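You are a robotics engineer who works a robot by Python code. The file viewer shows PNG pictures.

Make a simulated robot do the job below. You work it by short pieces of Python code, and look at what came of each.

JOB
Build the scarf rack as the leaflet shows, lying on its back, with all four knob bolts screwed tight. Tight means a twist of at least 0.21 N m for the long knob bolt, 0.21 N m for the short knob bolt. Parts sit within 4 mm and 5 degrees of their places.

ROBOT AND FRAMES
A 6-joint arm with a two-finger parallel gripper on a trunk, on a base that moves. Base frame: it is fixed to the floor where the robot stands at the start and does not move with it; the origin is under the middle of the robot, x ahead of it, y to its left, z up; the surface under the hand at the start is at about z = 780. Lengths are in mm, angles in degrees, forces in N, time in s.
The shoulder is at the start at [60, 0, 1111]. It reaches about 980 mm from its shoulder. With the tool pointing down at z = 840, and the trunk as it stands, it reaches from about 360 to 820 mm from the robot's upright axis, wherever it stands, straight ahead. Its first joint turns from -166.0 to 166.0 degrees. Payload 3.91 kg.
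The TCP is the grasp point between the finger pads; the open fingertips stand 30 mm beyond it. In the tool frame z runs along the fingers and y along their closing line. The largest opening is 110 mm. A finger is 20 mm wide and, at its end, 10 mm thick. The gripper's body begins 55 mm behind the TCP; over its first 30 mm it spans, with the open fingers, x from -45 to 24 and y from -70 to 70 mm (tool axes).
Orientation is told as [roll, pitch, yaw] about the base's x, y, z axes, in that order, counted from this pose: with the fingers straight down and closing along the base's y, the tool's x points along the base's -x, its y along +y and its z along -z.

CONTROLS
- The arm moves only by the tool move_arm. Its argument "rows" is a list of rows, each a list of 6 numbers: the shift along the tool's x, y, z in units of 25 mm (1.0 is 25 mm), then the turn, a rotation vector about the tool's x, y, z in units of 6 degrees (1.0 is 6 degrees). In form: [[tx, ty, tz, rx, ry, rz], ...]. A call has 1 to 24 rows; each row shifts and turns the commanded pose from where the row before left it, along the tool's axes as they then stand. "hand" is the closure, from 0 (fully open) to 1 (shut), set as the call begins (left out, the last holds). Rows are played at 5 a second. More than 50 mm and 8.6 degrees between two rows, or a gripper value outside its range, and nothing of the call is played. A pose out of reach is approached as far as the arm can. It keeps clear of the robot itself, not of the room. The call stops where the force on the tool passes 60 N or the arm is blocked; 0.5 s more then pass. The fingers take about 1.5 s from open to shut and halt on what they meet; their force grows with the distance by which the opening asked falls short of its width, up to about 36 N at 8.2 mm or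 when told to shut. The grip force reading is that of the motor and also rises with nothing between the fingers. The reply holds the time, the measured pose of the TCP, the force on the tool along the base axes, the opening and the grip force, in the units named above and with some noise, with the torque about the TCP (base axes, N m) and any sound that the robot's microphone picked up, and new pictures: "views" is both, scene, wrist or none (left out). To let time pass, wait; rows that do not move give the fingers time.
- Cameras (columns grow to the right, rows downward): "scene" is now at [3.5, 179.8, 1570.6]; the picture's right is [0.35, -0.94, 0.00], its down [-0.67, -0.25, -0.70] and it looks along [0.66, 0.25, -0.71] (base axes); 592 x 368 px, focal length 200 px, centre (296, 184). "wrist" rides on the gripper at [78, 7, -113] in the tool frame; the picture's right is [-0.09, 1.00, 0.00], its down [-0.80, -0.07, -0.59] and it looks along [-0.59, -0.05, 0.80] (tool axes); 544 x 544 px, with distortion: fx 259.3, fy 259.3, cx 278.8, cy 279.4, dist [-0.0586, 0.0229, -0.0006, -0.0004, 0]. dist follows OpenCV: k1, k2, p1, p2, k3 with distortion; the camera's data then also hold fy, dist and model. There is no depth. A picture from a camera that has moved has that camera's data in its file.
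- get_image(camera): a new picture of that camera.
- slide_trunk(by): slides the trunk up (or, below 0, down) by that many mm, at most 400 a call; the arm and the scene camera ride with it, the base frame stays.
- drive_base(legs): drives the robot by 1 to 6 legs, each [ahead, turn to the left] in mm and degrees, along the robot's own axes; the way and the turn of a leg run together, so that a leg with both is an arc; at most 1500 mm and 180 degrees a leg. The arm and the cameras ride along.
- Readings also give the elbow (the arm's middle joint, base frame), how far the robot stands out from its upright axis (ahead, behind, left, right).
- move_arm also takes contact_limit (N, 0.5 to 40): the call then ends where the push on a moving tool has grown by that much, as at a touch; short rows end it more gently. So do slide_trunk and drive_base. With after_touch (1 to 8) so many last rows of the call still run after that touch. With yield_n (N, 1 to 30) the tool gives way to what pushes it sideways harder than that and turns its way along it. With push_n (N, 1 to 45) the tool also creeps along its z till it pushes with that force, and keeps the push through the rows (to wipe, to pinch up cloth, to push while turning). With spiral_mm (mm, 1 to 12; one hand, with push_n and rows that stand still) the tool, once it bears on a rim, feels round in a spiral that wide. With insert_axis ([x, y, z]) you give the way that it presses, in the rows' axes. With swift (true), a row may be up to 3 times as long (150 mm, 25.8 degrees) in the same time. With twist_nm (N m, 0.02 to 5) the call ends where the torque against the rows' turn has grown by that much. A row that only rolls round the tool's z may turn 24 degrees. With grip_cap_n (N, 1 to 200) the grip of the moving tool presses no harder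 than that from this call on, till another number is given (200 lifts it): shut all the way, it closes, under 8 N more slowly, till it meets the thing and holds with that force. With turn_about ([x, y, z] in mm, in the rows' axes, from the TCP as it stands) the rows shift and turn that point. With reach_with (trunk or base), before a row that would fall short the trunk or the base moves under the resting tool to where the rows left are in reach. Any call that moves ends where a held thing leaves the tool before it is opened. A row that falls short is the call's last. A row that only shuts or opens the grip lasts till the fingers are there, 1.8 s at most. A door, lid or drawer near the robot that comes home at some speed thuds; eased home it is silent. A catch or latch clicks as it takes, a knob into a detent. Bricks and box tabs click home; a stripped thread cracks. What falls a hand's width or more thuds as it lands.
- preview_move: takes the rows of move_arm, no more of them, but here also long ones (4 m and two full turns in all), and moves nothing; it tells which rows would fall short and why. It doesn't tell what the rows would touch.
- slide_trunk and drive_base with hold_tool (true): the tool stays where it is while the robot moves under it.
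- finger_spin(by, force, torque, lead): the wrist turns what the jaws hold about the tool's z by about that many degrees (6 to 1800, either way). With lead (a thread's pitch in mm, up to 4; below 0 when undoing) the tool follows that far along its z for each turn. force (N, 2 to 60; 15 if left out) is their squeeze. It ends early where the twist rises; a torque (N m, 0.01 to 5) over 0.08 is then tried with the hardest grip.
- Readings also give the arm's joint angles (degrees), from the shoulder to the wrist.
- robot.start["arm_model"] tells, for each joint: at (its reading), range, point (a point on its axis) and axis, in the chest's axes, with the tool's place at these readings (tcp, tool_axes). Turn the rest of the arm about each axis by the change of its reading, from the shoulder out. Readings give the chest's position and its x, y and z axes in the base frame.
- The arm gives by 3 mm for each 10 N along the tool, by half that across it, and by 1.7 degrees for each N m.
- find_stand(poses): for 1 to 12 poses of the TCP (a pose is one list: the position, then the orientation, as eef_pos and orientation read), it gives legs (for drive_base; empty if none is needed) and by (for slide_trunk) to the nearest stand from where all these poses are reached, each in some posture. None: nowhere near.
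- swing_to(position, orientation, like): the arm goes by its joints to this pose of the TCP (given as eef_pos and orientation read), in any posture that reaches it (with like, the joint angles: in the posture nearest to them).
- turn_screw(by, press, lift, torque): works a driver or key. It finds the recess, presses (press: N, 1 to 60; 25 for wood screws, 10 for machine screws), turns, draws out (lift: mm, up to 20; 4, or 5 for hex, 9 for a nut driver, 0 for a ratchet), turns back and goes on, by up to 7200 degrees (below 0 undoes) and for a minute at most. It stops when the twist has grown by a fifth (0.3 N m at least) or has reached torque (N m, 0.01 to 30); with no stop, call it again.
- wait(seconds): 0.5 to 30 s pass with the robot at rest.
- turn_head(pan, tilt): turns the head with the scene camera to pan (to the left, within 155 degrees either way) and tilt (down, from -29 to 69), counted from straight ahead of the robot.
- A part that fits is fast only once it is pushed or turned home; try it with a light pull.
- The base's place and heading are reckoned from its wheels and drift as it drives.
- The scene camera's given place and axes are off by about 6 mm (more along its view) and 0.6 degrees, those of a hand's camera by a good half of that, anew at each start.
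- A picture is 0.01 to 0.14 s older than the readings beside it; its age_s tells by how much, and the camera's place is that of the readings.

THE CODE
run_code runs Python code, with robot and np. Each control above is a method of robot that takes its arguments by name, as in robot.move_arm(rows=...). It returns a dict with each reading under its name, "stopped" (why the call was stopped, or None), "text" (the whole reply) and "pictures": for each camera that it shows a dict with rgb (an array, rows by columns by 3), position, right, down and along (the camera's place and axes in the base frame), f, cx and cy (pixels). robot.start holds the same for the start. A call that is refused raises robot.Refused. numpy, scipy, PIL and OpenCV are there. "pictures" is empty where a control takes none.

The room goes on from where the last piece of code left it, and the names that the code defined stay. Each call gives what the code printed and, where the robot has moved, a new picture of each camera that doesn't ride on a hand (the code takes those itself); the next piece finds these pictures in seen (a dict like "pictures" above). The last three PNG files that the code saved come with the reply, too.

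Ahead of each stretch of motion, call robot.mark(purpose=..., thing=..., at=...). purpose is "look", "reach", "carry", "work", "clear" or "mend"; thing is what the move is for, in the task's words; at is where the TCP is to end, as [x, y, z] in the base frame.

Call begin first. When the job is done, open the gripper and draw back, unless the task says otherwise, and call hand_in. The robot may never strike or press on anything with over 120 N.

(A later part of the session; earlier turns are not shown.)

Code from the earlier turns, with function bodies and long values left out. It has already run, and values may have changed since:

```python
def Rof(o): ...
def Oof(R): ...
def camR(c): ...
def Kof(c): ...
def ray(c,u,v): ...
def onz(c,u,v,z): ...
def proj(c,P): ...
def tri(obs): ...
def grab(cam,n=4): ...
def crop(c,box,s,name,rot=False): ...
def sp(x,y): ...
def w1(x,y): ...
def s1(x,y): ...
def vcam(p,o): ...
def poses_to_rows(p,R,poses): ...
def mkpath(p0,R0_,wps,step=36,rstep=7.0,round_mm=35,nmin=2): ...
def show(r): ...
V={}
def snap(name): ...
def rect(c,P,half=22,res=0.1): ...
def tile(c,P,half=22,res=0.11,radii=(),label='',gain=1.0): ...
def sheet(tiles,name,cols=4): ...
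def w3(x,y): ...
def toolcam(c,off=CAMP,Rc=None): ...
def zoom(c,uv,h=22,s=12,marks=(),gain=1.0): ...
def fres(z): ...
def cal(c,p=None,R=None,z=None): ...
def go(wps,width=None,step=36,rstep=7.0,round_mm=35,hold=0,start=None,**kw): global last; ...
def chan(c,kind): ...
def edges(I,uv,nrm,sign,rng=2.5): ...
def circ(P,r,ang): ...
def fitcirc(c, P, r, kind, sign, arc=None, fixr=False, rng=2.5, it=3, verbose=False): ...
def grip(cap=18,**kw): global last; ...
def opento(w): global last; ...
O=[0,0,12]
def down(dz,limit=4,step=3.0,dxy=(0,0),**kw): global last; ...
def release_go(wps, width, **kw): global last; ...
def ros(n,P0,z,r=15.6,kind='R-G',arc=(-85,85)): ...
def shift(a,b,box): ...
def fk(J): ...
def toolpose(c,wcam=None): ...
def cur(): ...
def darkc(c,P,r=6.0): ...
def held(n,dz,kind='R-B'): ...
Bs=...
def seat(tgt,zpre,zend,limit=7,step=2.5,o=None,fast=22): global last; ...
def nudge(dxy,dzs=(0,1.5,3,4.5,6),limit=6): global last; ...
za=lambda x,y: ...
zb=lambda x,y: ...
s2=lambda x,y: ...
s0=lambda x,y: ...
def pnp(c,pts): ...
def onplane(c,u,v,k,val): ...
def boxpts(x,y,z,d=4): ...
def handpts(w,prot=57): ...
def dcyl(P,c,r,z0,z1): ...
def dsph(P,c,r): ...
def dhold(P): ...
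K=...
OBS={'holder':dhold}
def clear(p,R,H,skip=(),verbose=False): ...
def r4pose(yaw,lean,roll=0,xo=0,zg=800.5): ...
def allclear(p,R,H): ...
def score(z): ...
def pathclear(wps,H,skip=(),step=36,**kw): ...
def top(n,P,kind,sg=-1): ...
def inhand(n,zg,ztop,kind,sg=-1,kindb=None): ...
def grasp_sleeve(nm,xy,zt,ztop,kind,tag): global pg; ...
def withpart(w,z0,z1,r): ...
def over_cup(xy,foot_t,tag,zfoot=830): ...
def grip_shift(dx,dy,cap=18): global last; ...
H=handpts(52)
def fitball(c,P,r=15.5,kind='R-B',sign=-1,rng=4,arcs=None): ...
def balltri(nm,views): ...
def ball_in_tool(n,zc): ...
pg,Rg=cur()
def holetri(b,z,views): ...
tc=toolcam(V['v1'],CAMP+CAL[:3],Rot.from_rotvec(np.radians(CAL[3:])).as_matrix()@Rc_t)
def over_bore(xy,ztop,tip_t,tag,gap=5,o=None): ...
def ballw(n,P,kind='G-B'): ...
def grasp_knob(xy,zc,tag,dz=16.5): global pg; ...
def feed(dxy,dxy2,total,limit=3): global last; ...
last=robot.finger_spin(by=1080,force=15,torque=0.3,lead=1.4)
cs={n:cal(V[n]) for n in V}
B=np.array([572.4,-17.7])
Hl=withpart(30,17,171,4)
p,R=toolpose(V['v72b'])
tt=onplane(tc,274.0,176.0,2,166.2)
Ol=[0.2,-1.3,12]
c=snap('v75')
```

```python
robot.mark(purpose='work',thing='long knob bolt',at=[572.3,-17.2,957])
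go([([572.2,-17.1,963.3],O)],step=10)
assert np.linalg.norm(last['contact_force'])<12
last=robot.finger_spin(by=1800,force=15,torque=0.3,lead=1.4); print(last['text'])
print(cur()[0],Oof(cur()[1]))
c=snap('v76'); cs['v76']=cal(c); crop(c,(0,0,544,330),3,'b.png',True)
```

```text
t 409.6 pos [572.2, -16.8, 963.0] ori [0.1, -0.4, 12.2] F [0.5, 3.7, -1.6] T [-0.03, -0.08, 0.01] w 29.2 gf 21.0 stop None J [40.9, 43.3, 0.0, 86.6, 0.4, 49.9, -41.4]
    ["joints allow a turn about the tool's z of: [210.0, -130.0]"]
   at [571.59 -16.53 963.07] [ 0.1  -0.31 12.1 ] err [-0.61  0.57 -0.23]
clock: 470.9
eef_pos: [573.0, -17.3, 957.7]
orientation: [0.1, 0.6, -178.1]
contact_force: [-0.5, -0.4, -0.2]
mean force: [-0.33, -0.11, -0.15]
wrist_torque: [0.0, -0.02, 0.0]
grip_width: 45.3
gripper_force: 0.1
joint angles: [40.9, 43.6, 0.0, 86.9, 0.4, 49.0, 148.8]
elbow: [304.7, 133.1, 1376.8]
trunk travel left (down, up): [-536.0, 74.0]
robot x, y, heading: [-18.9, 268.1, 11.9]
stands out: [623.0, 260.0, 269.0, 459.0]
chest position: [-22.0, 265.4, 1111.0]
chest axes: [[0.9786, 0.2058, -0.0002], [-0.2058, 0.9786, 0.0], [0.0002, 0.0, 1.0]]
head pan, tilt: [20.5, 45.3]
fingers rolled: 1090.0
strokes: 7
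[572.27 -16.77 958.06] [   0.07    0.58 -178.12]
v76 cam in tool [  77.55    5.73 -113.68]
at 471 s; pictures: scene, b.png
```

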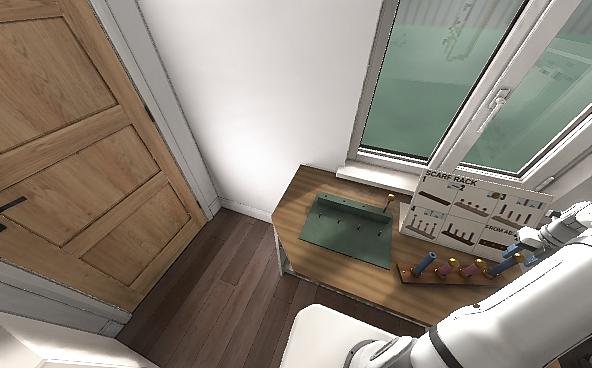

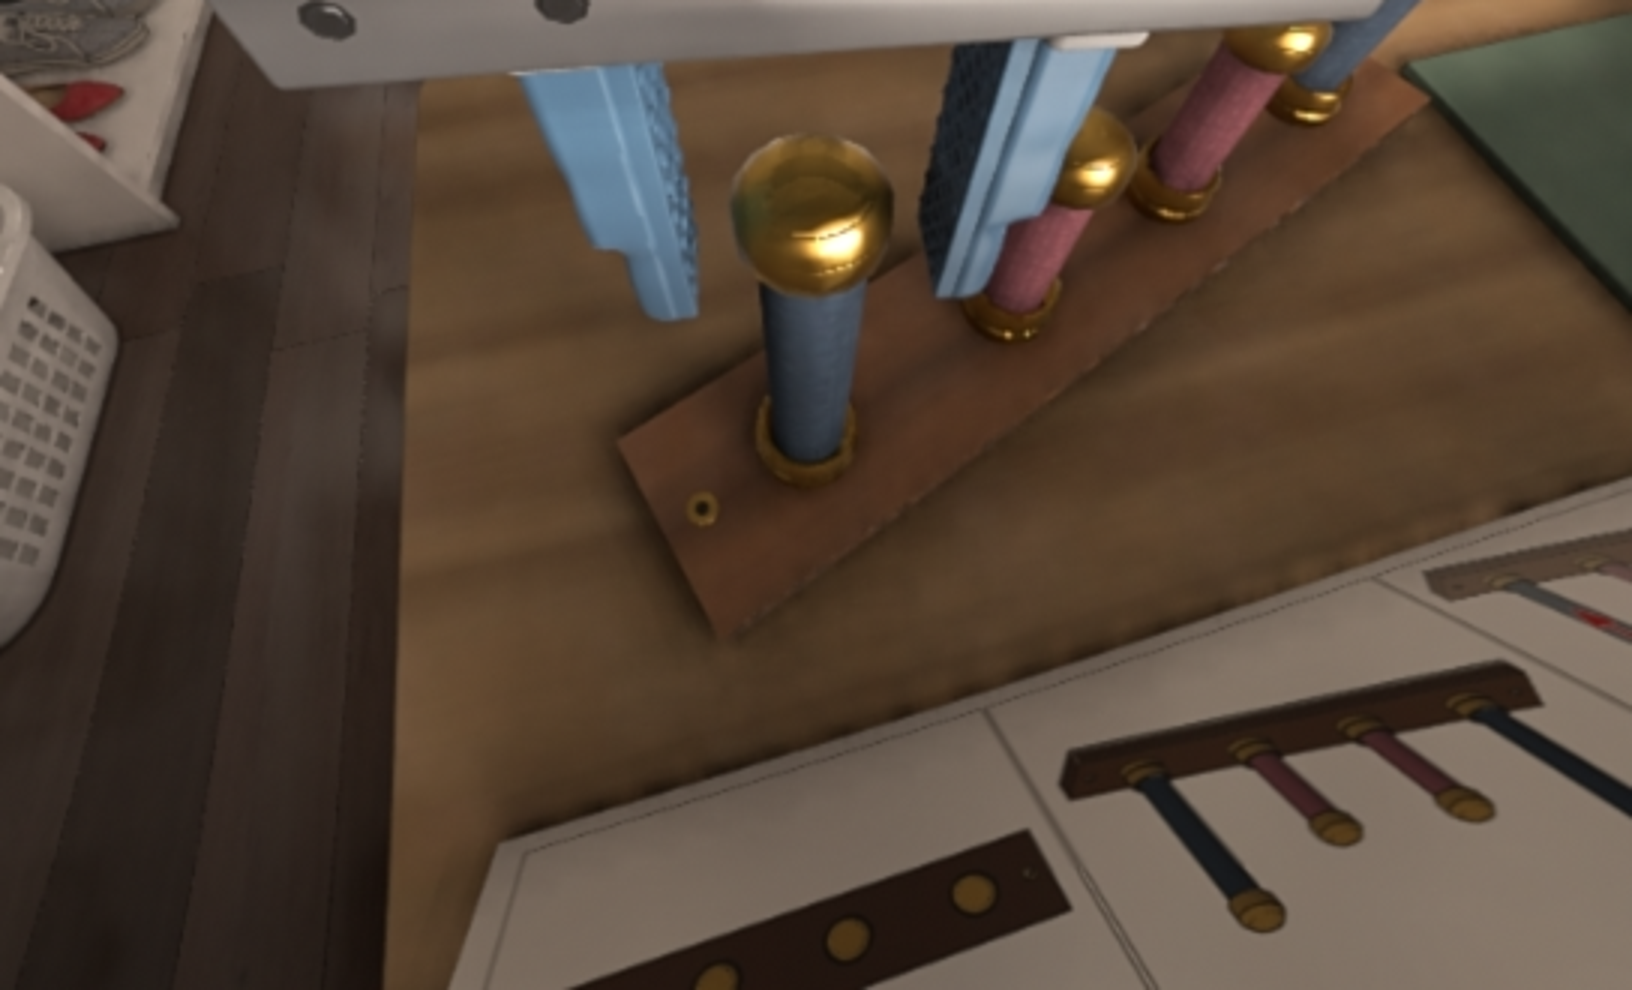

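```python
def ballray(n,P):
    c=cs[n]; uv,al,sd=fitball(c,np.array(P,float),14.7,kind='G-B',sign=0,rng=5); return uv,al,sd
for n,z in (('v75',948),('v76',946)):
    uv,al,sd=ballray(n,[572.3,-17,z]); print(n,uv,round(sd,2),'D',14.75/np.sin(al),[onz(cs[n],*uv,zz) for zz in (942,944,946,948)])
# the rosette's place in both views
sheet([tile(cs[n],[572.4,-17.4,821.5],24,0.08,(15.6,),n,1.6) for n in ('v75','v76')],'a.png',2)
for n in ('v75','v76'): print(n,fitcirc(cs[n],[593.8,-52.8,800],2.3,'R-B',1,None,rng=3)[:3])
sheet([zoom(V[n],(274,226),h=62,s=6,gain=1.4)[::-1,::-1] for n in ('v75','v76')],'b.png',2)
```

```text
v75 [272.45 253.26] 0.38 D 147.76663241921224 [array([574.69, -16.37, 942.  ]), array([573.43, -16.48, 944.  ]), array([572.17, -16.6 , 946.  ]), array([570.91, -16.71, 948.  ])]
v76 [273.3  257.13] 0.31 D 144.5622385080219 [array([570.06, -17.14, 942.  ]), array([571.26, -17.24, 944.  ]), array([572.47, -17.35, 946.  ]), array([573.67, -17.45, 948.  ])]
v75 (array([591.08, -52.9 , 800.  ]), np.float64(1.8911585686471797), np.float64(0.04006330331802865))
v76 (array([592.98, -51.67, 800.  ]), np.float64(1.863852983606787), np.float64(0.0677737931336514))
at 471 s; pictures: a.png, b.png
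```

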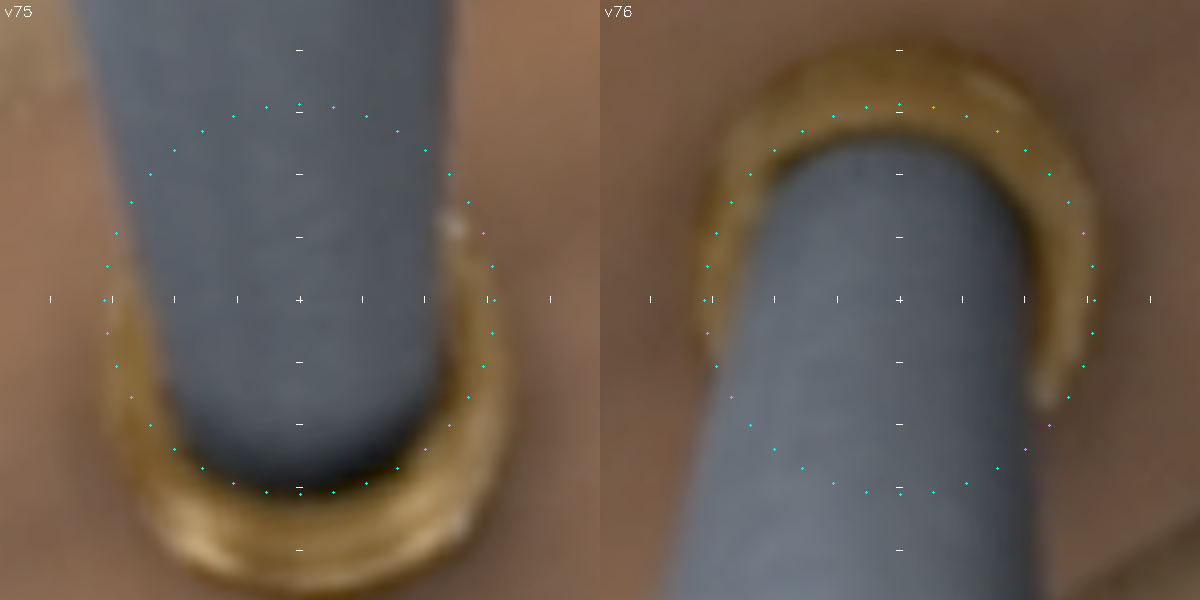

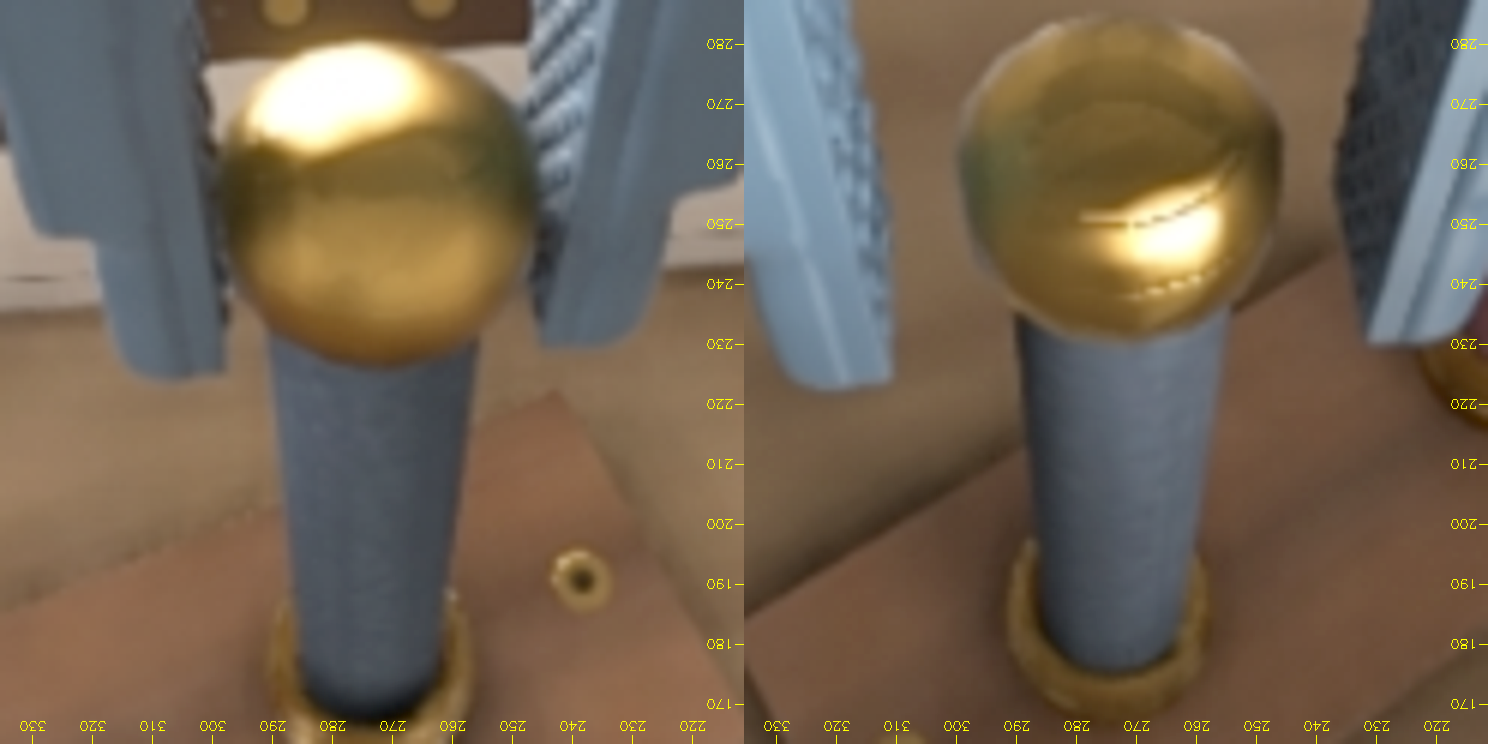

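```python
last=robot.finger_spin(by=1080,force=15,torque=0.3,lead=1.0); print(last['text'])
print(cur()[0],Oof(cur()[1]))
c=snap('v77'); cs['v77']=cal(c); crop(c,(0,0,544,330),3,'b.png',True)
p,R=cur(); uv,al,sd=ballray('v77',[572,-17,943]); print(uv,round(sd,2),'D',14.75/np.sin(al),[onz(cs['v77'],*uv,zz) for zz in (940,942,944,946)])
```

```text
clock: 505.8
eef_pos: [572.4, -17.6, 957.6]
orientation: [0.3, 0.1, -148.9]
contact_force: [-1.0, 0.2, -0.1]
mean force: [-0.2, -0.04, 0.04]
wrist_torque: [-0.02, 0.0, -0.01]
grip_width: 45.8
gripper_force: 0.1
joint angles: [40.9, 43.8, 0.0, 86.9, 0.1, 49.1, 120.0]
elbow: [303.0, 129.9, 1373.0]
trunk travel left (down, up): [-536.0, 74.0]
robot x, y, heading: [-18.9, 268.1, 11.9]
stands out: [622.0, 260.0, 269.0, 460.0]
chest position: [-22.0, 265.4, 1111.0]
chest axes: [[0.9786, 0.2058, -0.0002], [-0.2058, 0.9786, 0.0], [0.0002, 0.0, 1.0]]
head pan, tilt: [20.5, 45.3]
fingers rolled: 331.0
strokes: 4
stopped: the twist at the wrist rose to the torque asked for
[571.54 -16.73 956.37] [   0.17    0.22 -149.05]
v77 cam in tool [  79.06    5.18 -111.64]
[272.38 256.54] 0.37 D 142.37159182916744 [array([569.65, -17.63, 940.  ]), array([570.76, -17.14, 942.  ]), array([571.88, -16.65, 944.  ]), array([572.99, -16.15, 946.  ])]
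at 506 s; pictures: scene, b.png
```

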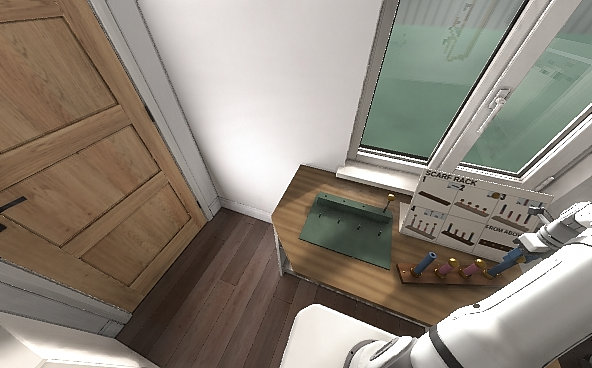

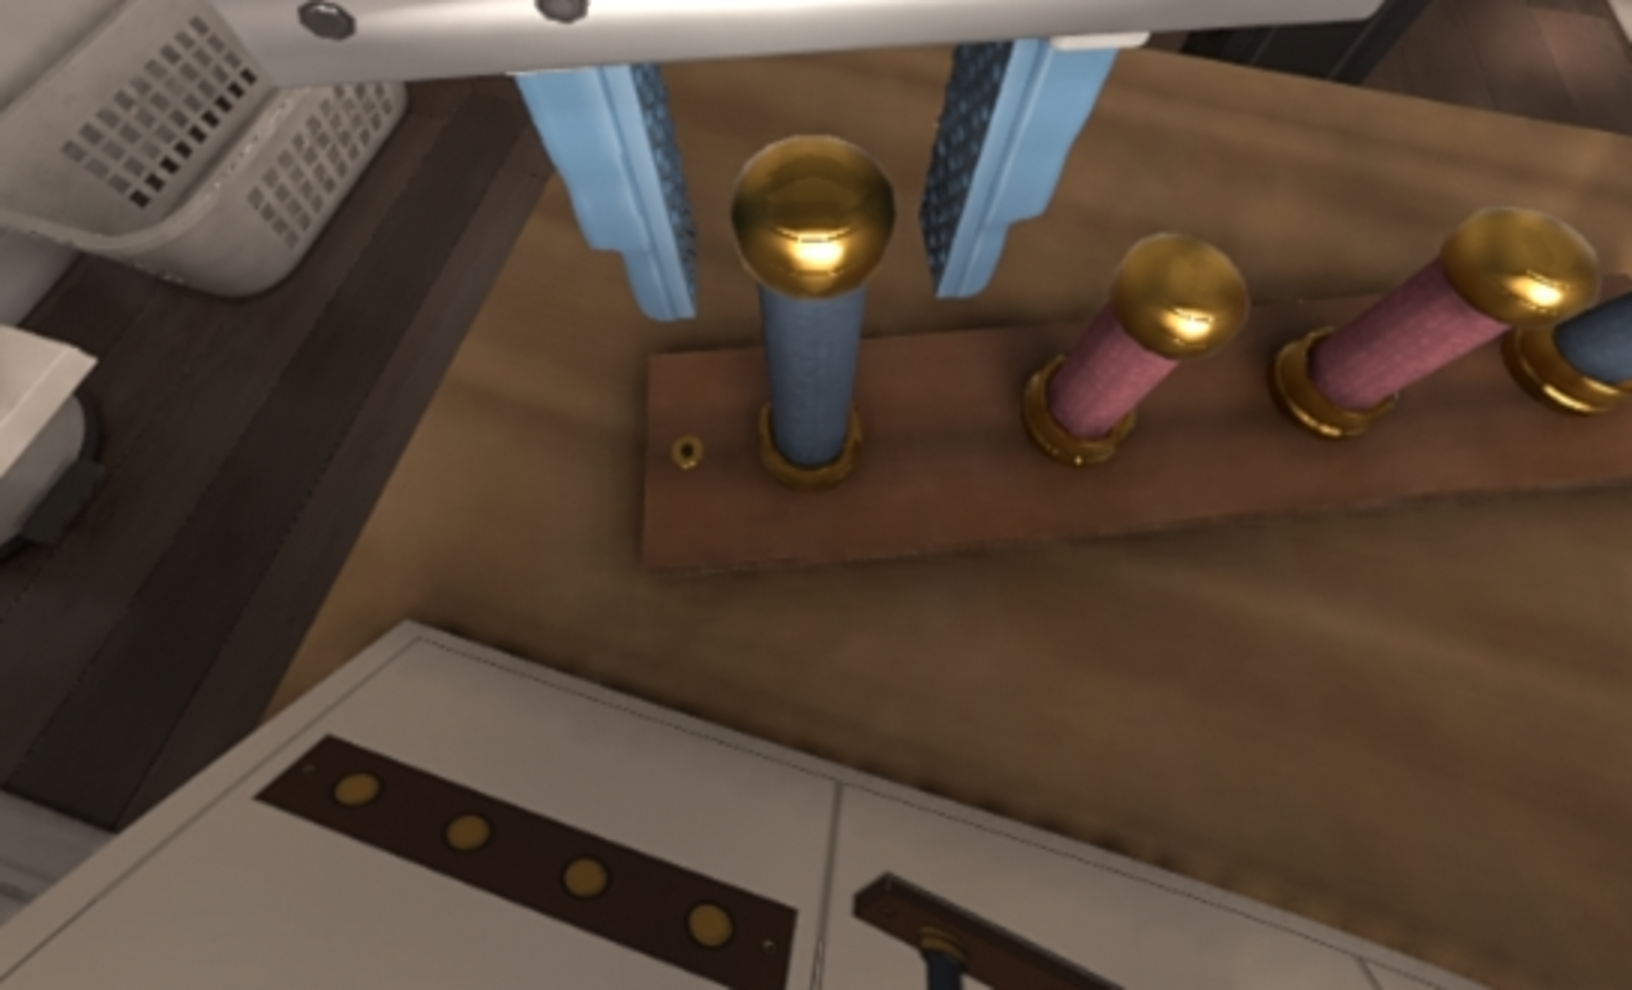

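```python
p,R=cur()
OBS['b4']=(lambda P,k=Bs['b4']:np.minimum(dcyl(P,k,11.7,800,936),dsph(P,np.array([k[0],k[1],943]),15)))
P=K['k4']=np.array([620.8,394.4,936])
robot.mark(purpose='clear',thing='long knob bolt',at=[float(p[0]),float(p[1]),1015])
go([([p[0],p[1],1015],[0,0,-130])],width=52,step=28)
c=snap('v78'); crop(c,(0,0,544,330),3,'a.png',True)
robot.mark(purpose='reach',thing='long knob bolt',at=[float(P[0]),float(P[1]),952])
wps=[([585,190,1035],[0,0,-60]),([P[0],P[1],1012],O)]
pc=pathclear(wps,H,step=42,rstep=8.0); print(pc); assert min(pc)>18
go(wps,step=42,rstep=8.0)
c=snap('v79'); crop(c,(0,0,544,330),3,'b.png',True)
cs={n:cal(V[n]) for n in V}
uv,al,sd=fitball(cs['v79'],K['k4'],14.6); print(onz(cs['v79'],*uv,936),sd)
uv,al,sd=fitball(cs['v79'],K['k4'],14.6,kind='G-B',sign=0); print(onz(cs['v79'],*uv,936),sd)
```

```text
t 507.0 pos [571.7, -15.8, 1014.9] ori [0.3, -0.1, -129.8] F [0.3, 0.6, -0.3] T [0.03, 0.0, 0.02] w 52.0 gf 0.0 stop None J [40.8, 39.1, 0.0, 85.2, -0.1, 55.3, 101.0]
    ["joints allow a turn about the tool's z of: [70.0, -270.0]"]
   at [ 570.91  -16.38 1015.17] [   0.35    0.   -129.87] err [-0.63  0.35  0.17]
v78 cam in tool [  76.39    6.29 -113.4 ]
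[33.0, 36.0, 51.0, 72.0, 90.0, 98.0, 108.0, 113.0, 120.0, 127.0, 130.0, 111.0, 90.0, 70.0, 53.0, 40.0, 34.0, 35.0, 37.0]
t 511.2 pos [621.3, 393.6, 1010.7] ori [0.1, 0.4, 12.0] F [0.2, -0.5, 0.7] T [0.01, 0.0, 0.0] w 52.0 gf 0.1 stop None J [0.8, 37.8, 0.0, 88.4, 0.3, 54.3, -1.0]
    ["joints allow a turn about the tool's z of: [170.0, -170.0]"]
   at [ 620.18  393.8  1010.7 ] [ 0.24  0.52 11.95] err [-0.62 -0.6  -1.3 ]
v79 cam in tool [  79.38    8.01 -112.93]
[619.51 394.55 936.  ] 0.31219993949619856
[619.47 394.62 936.  ] 0.36531875248173795
at 511 s; pictures: scene, a.png, b.png
```

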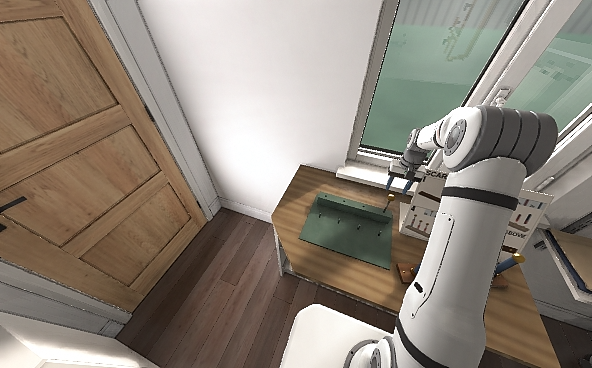

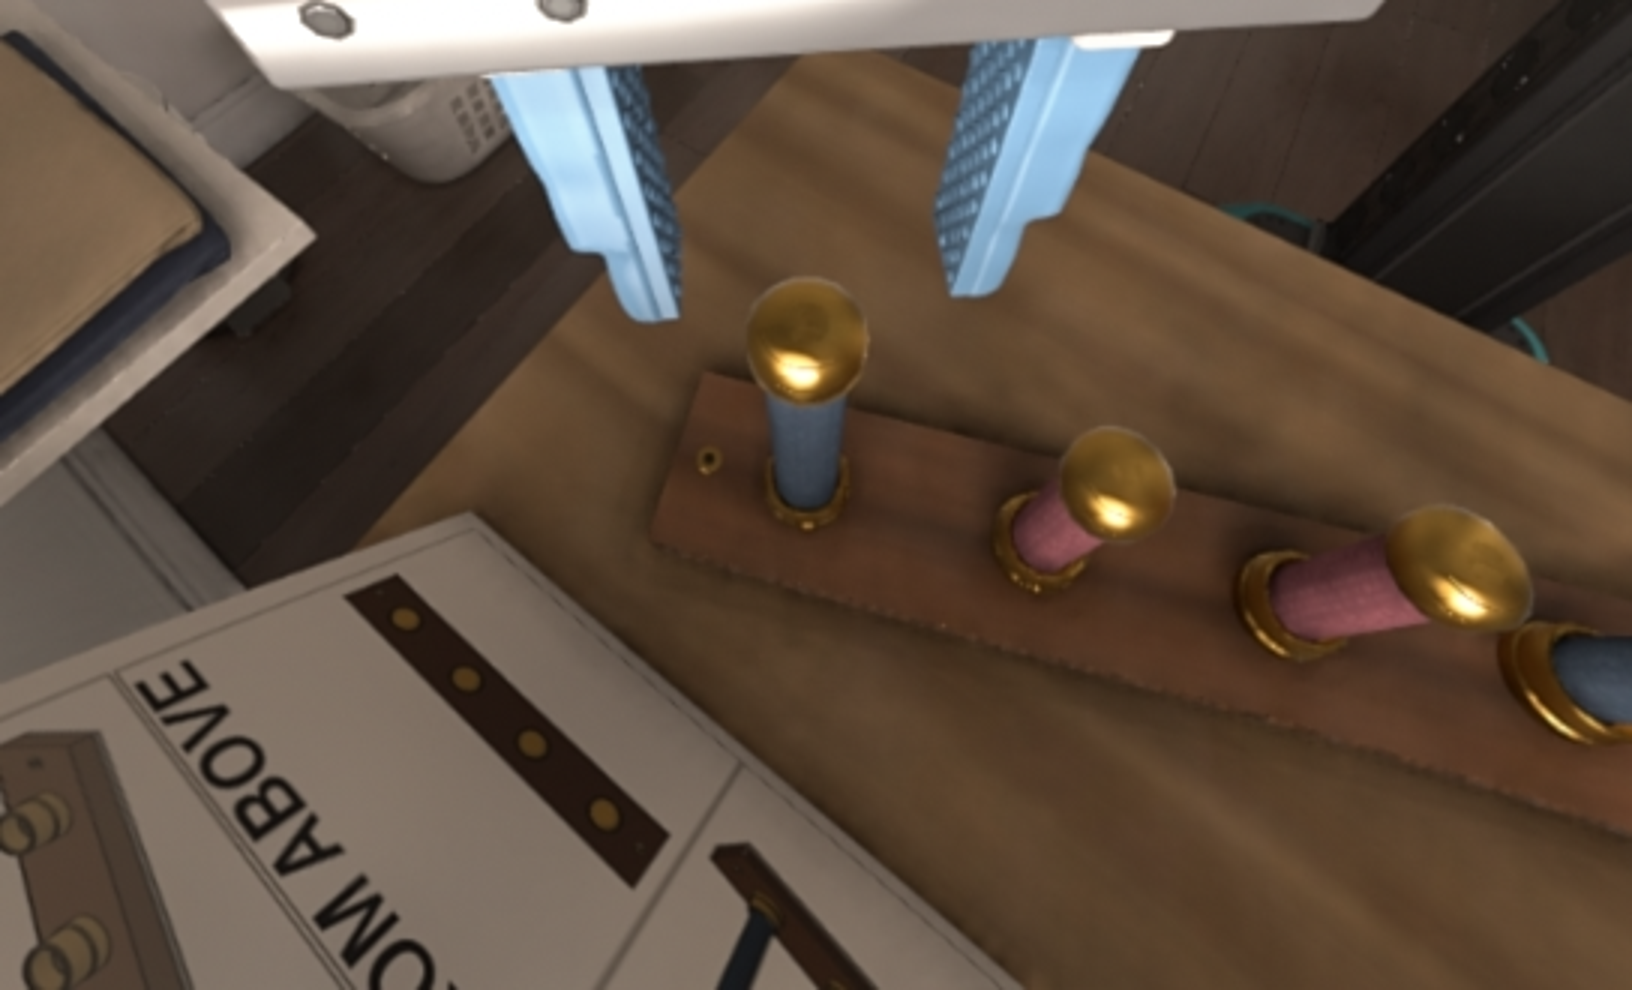

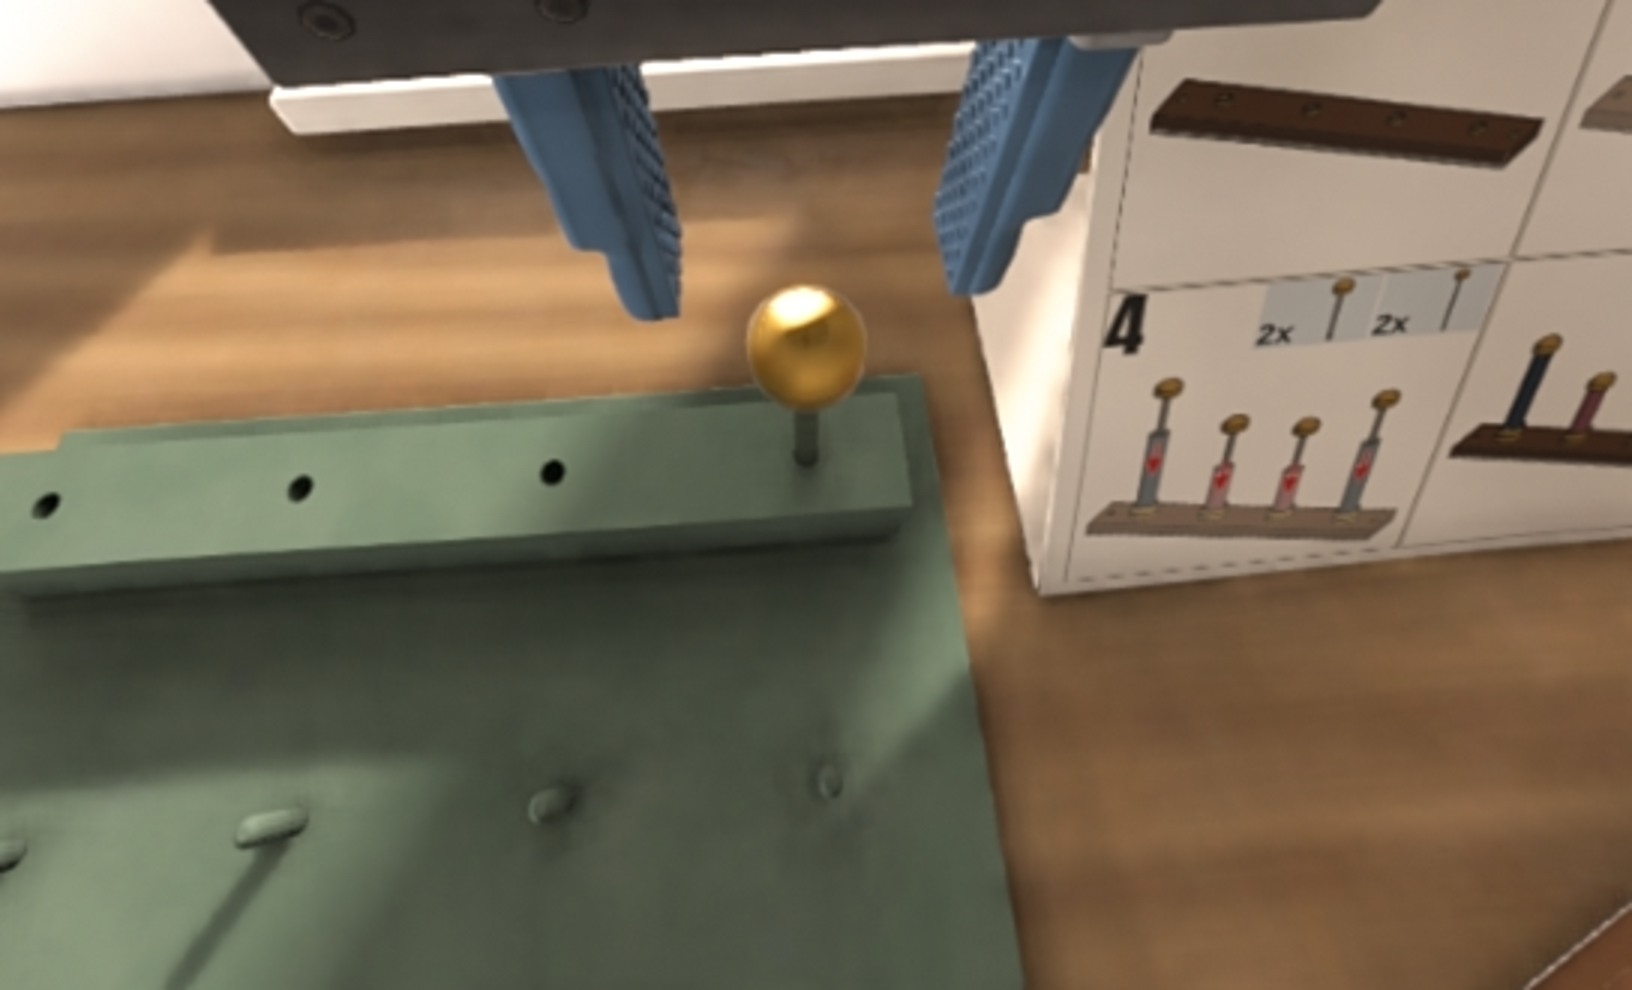

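```python
grasp_knob((619.8,394.6),936,'v80',dz=17)
del OBS['k4']
B=np.array([433.3,214.2]); robot.mark(purpose='carry',thing='long knob bolt',at=[433.3,214.2,966])
wps=[([pg[0],pg[1],1042],O),([540,325,1125],O),([B[0],B[1],1140],O)]
pc=pathclear(wps,Hl,step=32,round_mm=22,skip=('holder',)); print(pc); assert min(pc)>18
go(wps,step=32,round_mm=22)
c=snap('v81'); cs['v81']=cal(c); crop(c,(0,0,544,330),3,'b.png',True)
sheet([zoom(V[n],(274,222),h=62,s=6,gain=1.4)[::-1,::-1] for n in ('v80b','v81')],'a.png',2)
sheet([zoom(V[n],(274,180),h=20,s=16,gain=1.4)[::-1,::-1] for n in ('v73','v81')],'c.png',2)
print(darkc(cs['v81'],[*B,935],5.5), toolpose(V['v81'])[0])
```

```text
t 512.4 pos [620.8, 393.9, 955.0] ori [0.0, -0.3, 11.9] F [1.2, 0.3, -0.2] T [0.03, 0.0, -0.02] w 52.0 gf 0.0 stop None J [0.6, 41.9, 0.0, 90.7, -0.1, 47.1, -0.6]
    ["joints allow a turn about the tool's z of: [170.0, -170.0]"]
   at [619.89 394.65 955.47] [-0.06 -0.28 11.94] err [0.09 0.05 2.47]
v80a cam in tool [  79.43    9.2  -113.32]
(array([-0.94,  0.33, 19.48]), np.float64(14.01), np.float64(0.48))
Traceback (most recent call last):
  File "code87", line 2, in <module>
    grasp_knob((619.8,394.6),936,'v80',dz=17)
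    ~~~~~~~~~~^^^^^^^^^^^^^^^^^^^^^^^^^^^^^^^
  File "code72", line 6, in grasp_knob
    assert abs(off[1])<4 and abs(off[0])<4 and o[2]<0.45
           ^^^^^^^^^^^^^^^^^^^^^^^^^^^^^^^^^^^^^^^^^^^^^
AssertionError
at 512 s; pictures: scene
```

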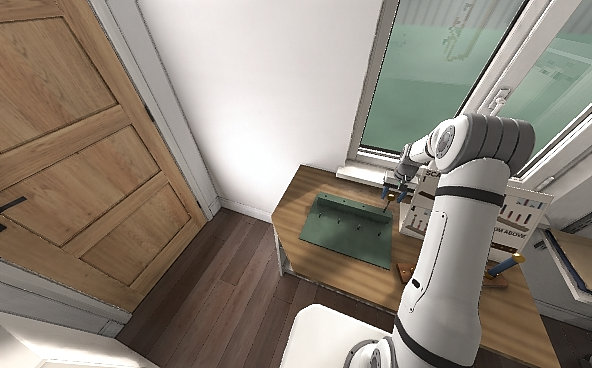

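```python
sheet([zoom(V[n],(274,222),h=62,s=6,gain=1.4)[::-1,::-1] for n in ('v72a','v80a')],'a.png',2)
uv,al,sd=ballray('v80a',[620,394.6,936]); p,R=toolpose(V['v80a']); print(R.T@(onz(cs['v80a'],*uv,936)-p),sd)
```

```text
[-0.48  0.23 19.48] 0.38674898727108387
at 512 s; pictures: a.png
```

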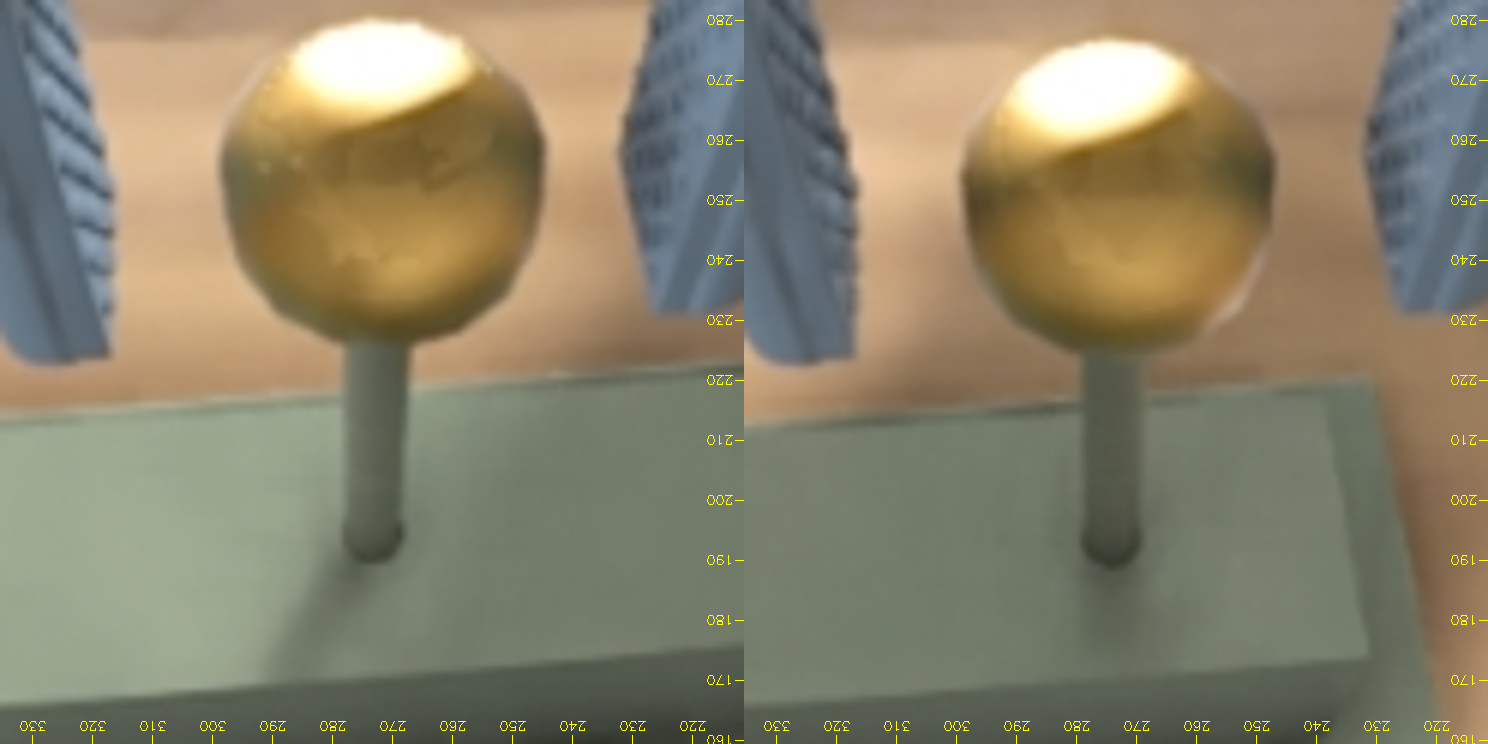

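```python
last=robot.move_arm(rows=[[0,0,2/25,0,0,0]]+[[0]*6]*6,hand=1.0,grip_cap_n=24); show(last)
c=snap('v80b'); cs['v80b']=cal(c); pg,Rg=cur(); print('zg',pg)
assert 26<last['grip_width']<32 and last['gripper_force']>15
del OBS['k4']
B=np.array([433.3,214.2]); robot.mark(purpose='carry',thing='long knob bolt',at=[433.3,214.2,966])
wps=[([pg[0],pg[1],1042],O),([540,325,1125],O),([B[0],B[1],1140],O)]
pc=pathclear(wps,Hl,step=32,round_mm=22,skip=('holder',)); print(pc); assert min(pc)>18
go(wps,step=32,round_mm=22)
c=snap('v81'); cs['v81']=cal(c); crop(c,(0,0,544,330),3,'b.png',True)
sheet([zoom(V[n],(274,222),h=62,s=6,gain=1.4)[::-1,::-1] for n in ('v80b','v81')],'a.png',2)
sheet([zoom(V[n],(274,180),h=20,s=16,gain=1.4)[::-1,::-1] for n in ('v73','v81')],'c.png',2)
print(darkc(cs['v81'],[*B,935],5.5), toolpose(V['v81'])[0])
```

```text
t 513.8 pos [619.5, 394.0, 953.0] ori [0.1, -0.3, 11.9] F [-0.1, 0.2, 0.0] T [0.01, -0.04, 0.02] w 29.3 gf 20.7 stop None J [0.7, 42.1, 0.0, 90.7, 0.0, 46.9, -0.7]
    ['mean force: [0.02, 0.05, 0.12]', "joints allow a turn about the tool's z of: [170.0, -170.0]"]
v80b cam in tool [  76.71    7.8  -112.59]
zg [620.12 394.02 953.24]
[201.0, 223.0, 233.0, 228.0, 203.0, 178.0, 153.0, 126.0, 95.0, 66.0, 41.0, 32.0, 33.0]
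t 516.8 pos [435.2, 213.1, 1141.8] ori [-0.1, 0.0, 12.5] F [-1.0, -0.5, -0.9] T [-0.01, 0.0, -0.02] w 29.3 gf 20.9 stop None J [21.3, 4.3, 0.0, 117.4, -0.1, 58.3, -21.7]
    ["joints allow a turn about the tool's z of: [190.0, -150.0]"]
   at [ 433.85  212.82 1140.44] [-0.1   0.08 12.38] err [ 0.55 -1.38  0.44]
v81 cam in tool [  80.72    8.07 -111.61]
[437.58 216.13 935.  ] [ 433.85  212.82 1140.44]
at 517 s; pictures: scene, b.png, a.png, c.png
```

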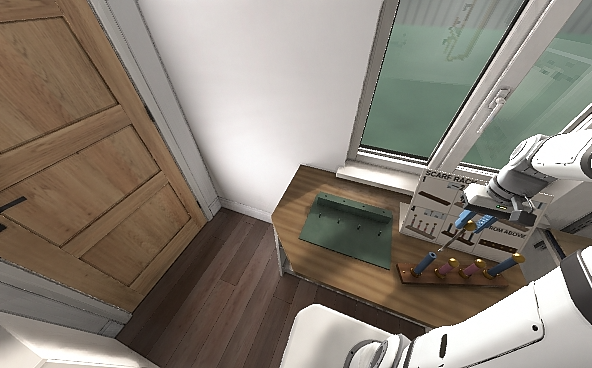

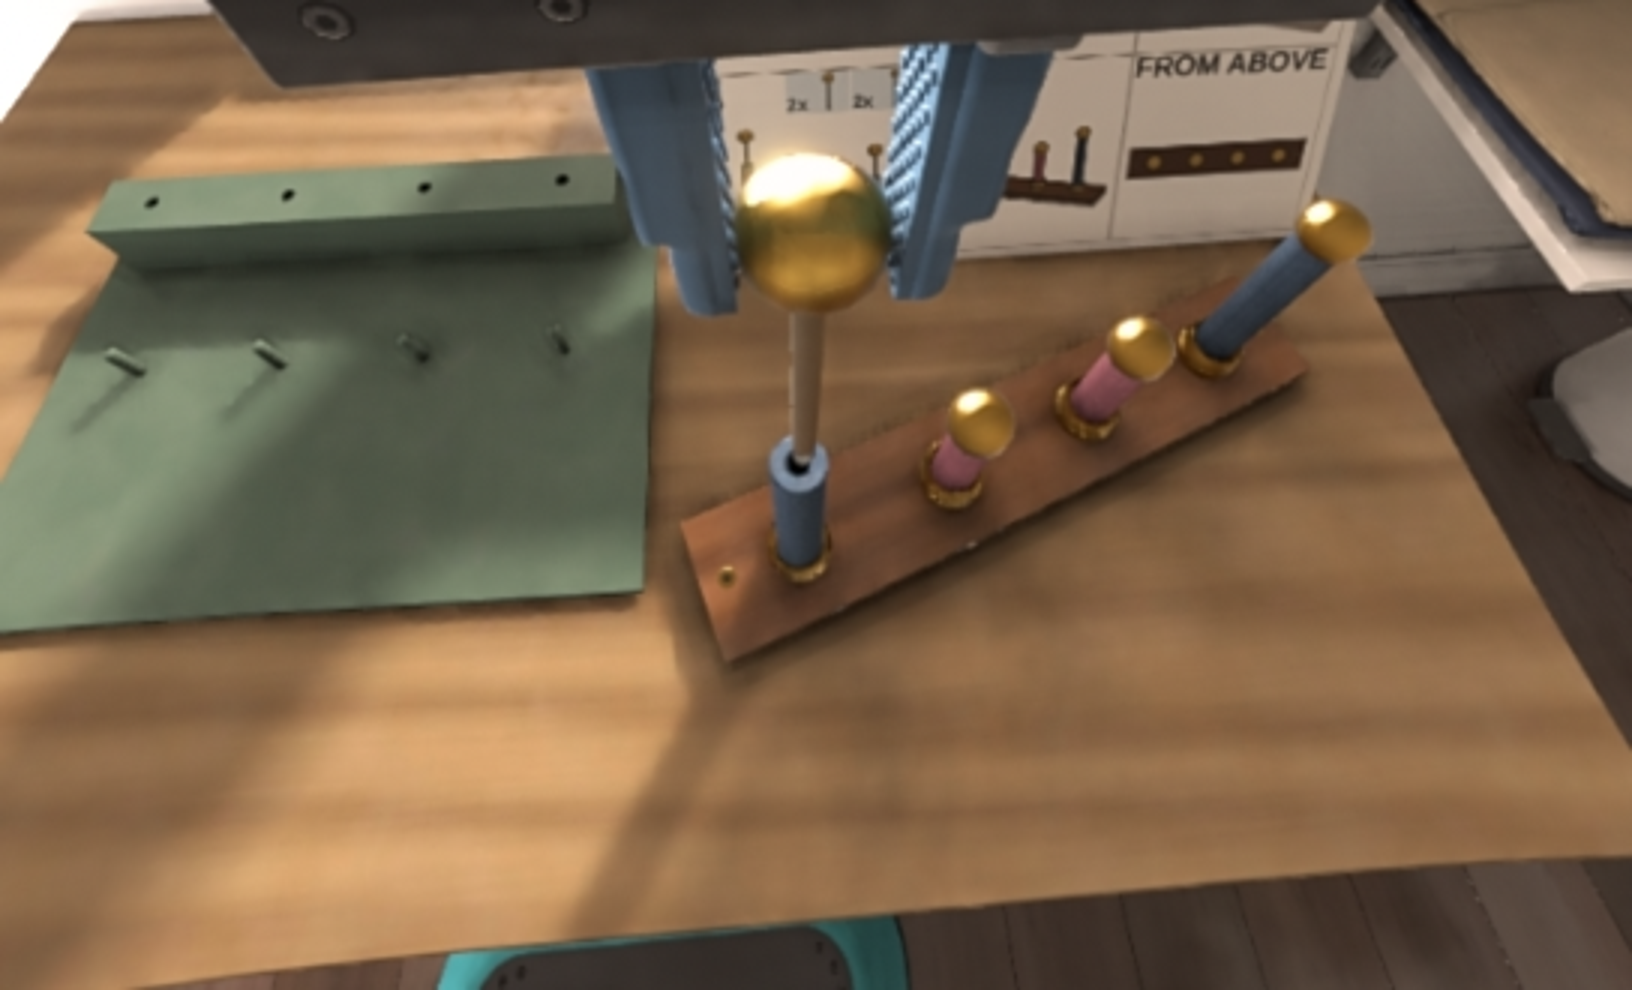

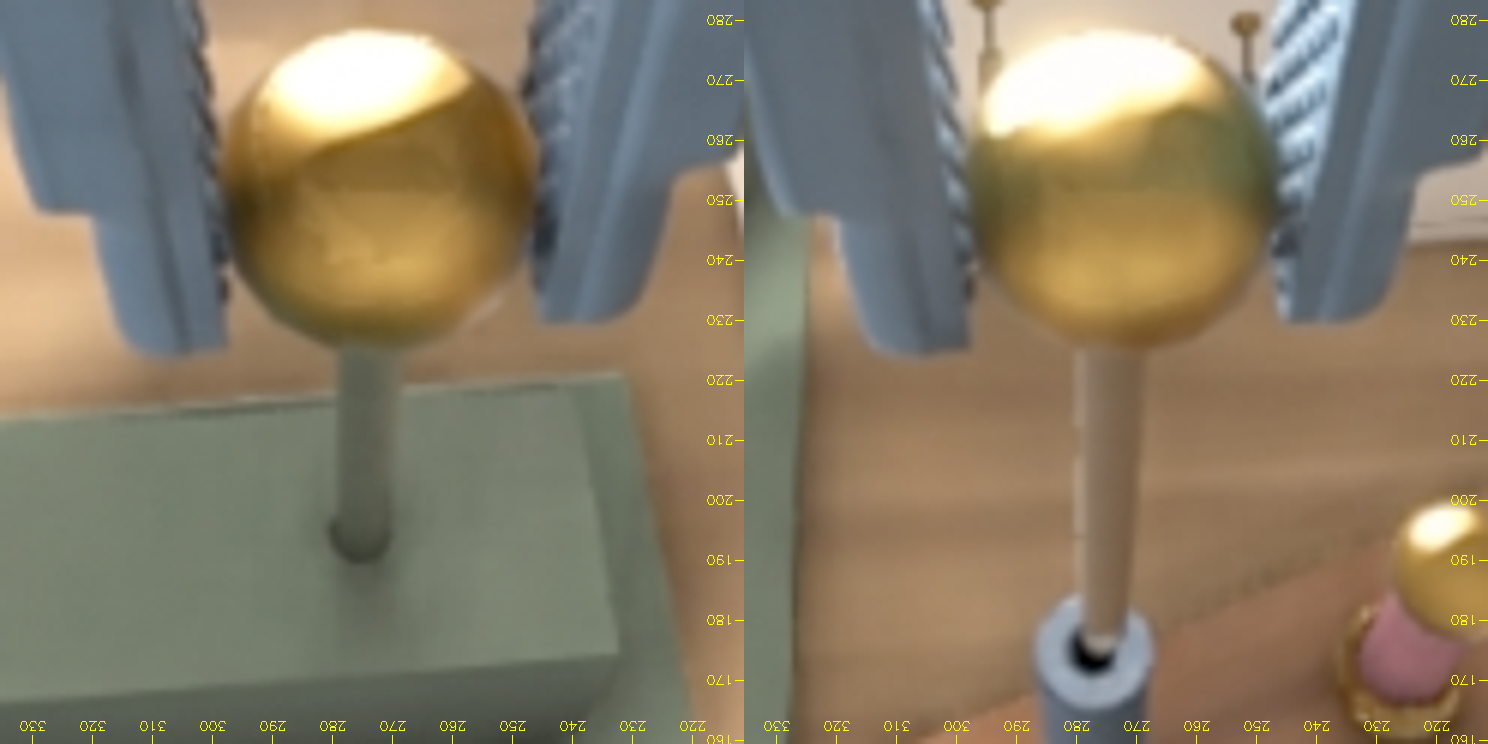

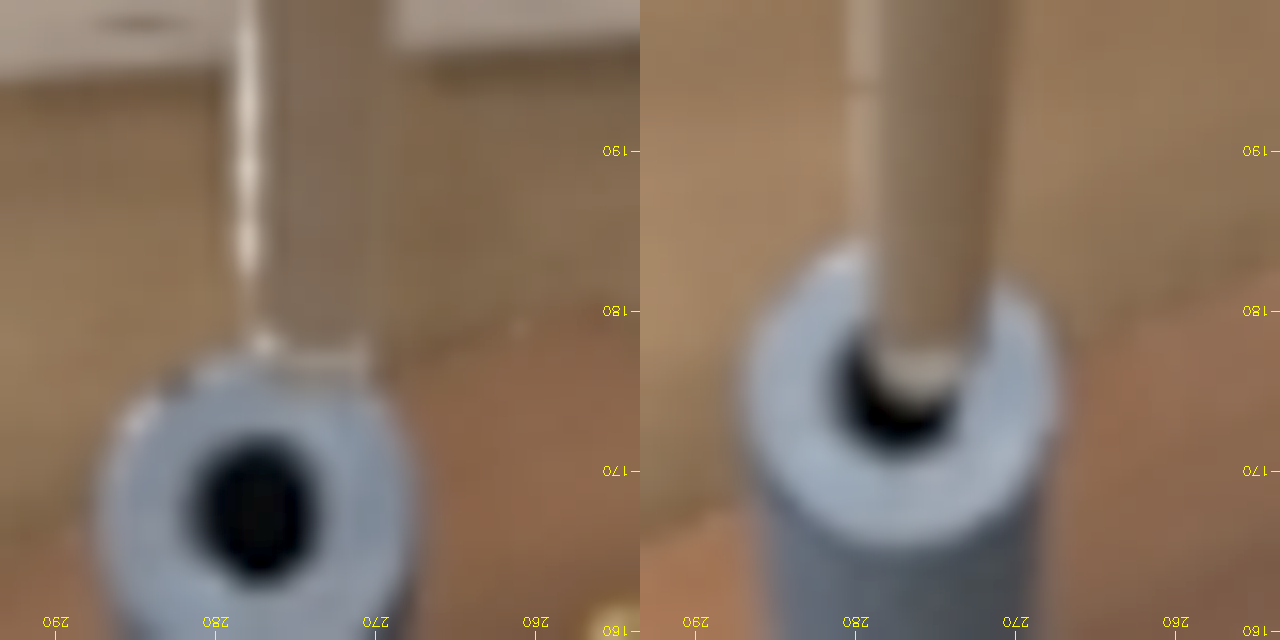

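```python
cs={n:cal(V[n]) for n in V}
for n in ('v53','v56','v64','v70','v73','v81'):
    c=cs[n]; out=[n]
    for P0 in ([412.6,248.3,800],[593.6,-52.8,800]):
        uv=proj(c,P0)[0]
        if 5<uv[0]<538 and 5<uv[1]<290:
            try: Q=fitcirc(c,P0,2.3,'R-B',1,None,rng=3); out+= [Q[0][:2],round(Q[2],2)]
            except Exception as e: out.append('x')
    print(*out)
print('corner',onz(cs['v81'],*w3(731,662),800),'was 375.3,241.1',' eyelet',onz(cs['v81'],*w3(727,577),800),' mat',onz(cs['v81'],*w3(643,591),785),'was 401,294.5')
print('top v81',onz(cs['v81'],277.1,174.8,936.5))
for n in ('v53','v56','v64','v69','v70'): print(n,darkc(cs[n],[433.3,214.2,935],8))
sheet([tile(cs['v81'],[433.3,214.2,z],24,0.08,rr,str(z),1.5) for z,rr in ((821.5,(15.6,)),(936.5,(11.5,4.6)))],'a.png',2)
S8=grab('scene',10); crop(S8,(390,215,535,300),10,'b.png')
```

```text
v53 [412.47 248.4 ] 0.04 [591.24 -54.25] 0.85
v56 [411.86 248.13] 0.12 [593.43 -53.84] 0.11
v64 [412.22 248.99] 0.06 [595.61 -52.37] 0.43
v70 [412.34 250.23] 0.04
v73 [412.36 248.1 ] 0.56 [591.59 -54.11] 0.06
v81 [410.9  248.83] 0.07 [596.59 -58.84] 0.93
corner [374.51 240.17 800.  ] was 375.3,241.1  eyelet [411.65 248.9  800.  ]  mat [400.57 293.5  785.  ] was 401,294.5
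top v81 [438.46 215.17 936.5 ]
v53 [437.53 214.97 935.  ]
v56 [436.55 215.68 935.  ]
v64 [439.76 216.25 935.  ]
v69 [438.83 215.96 935.  ]
v70 [438.  215.4 935. ]
at 517 s; pictures: a.png, b.png
```

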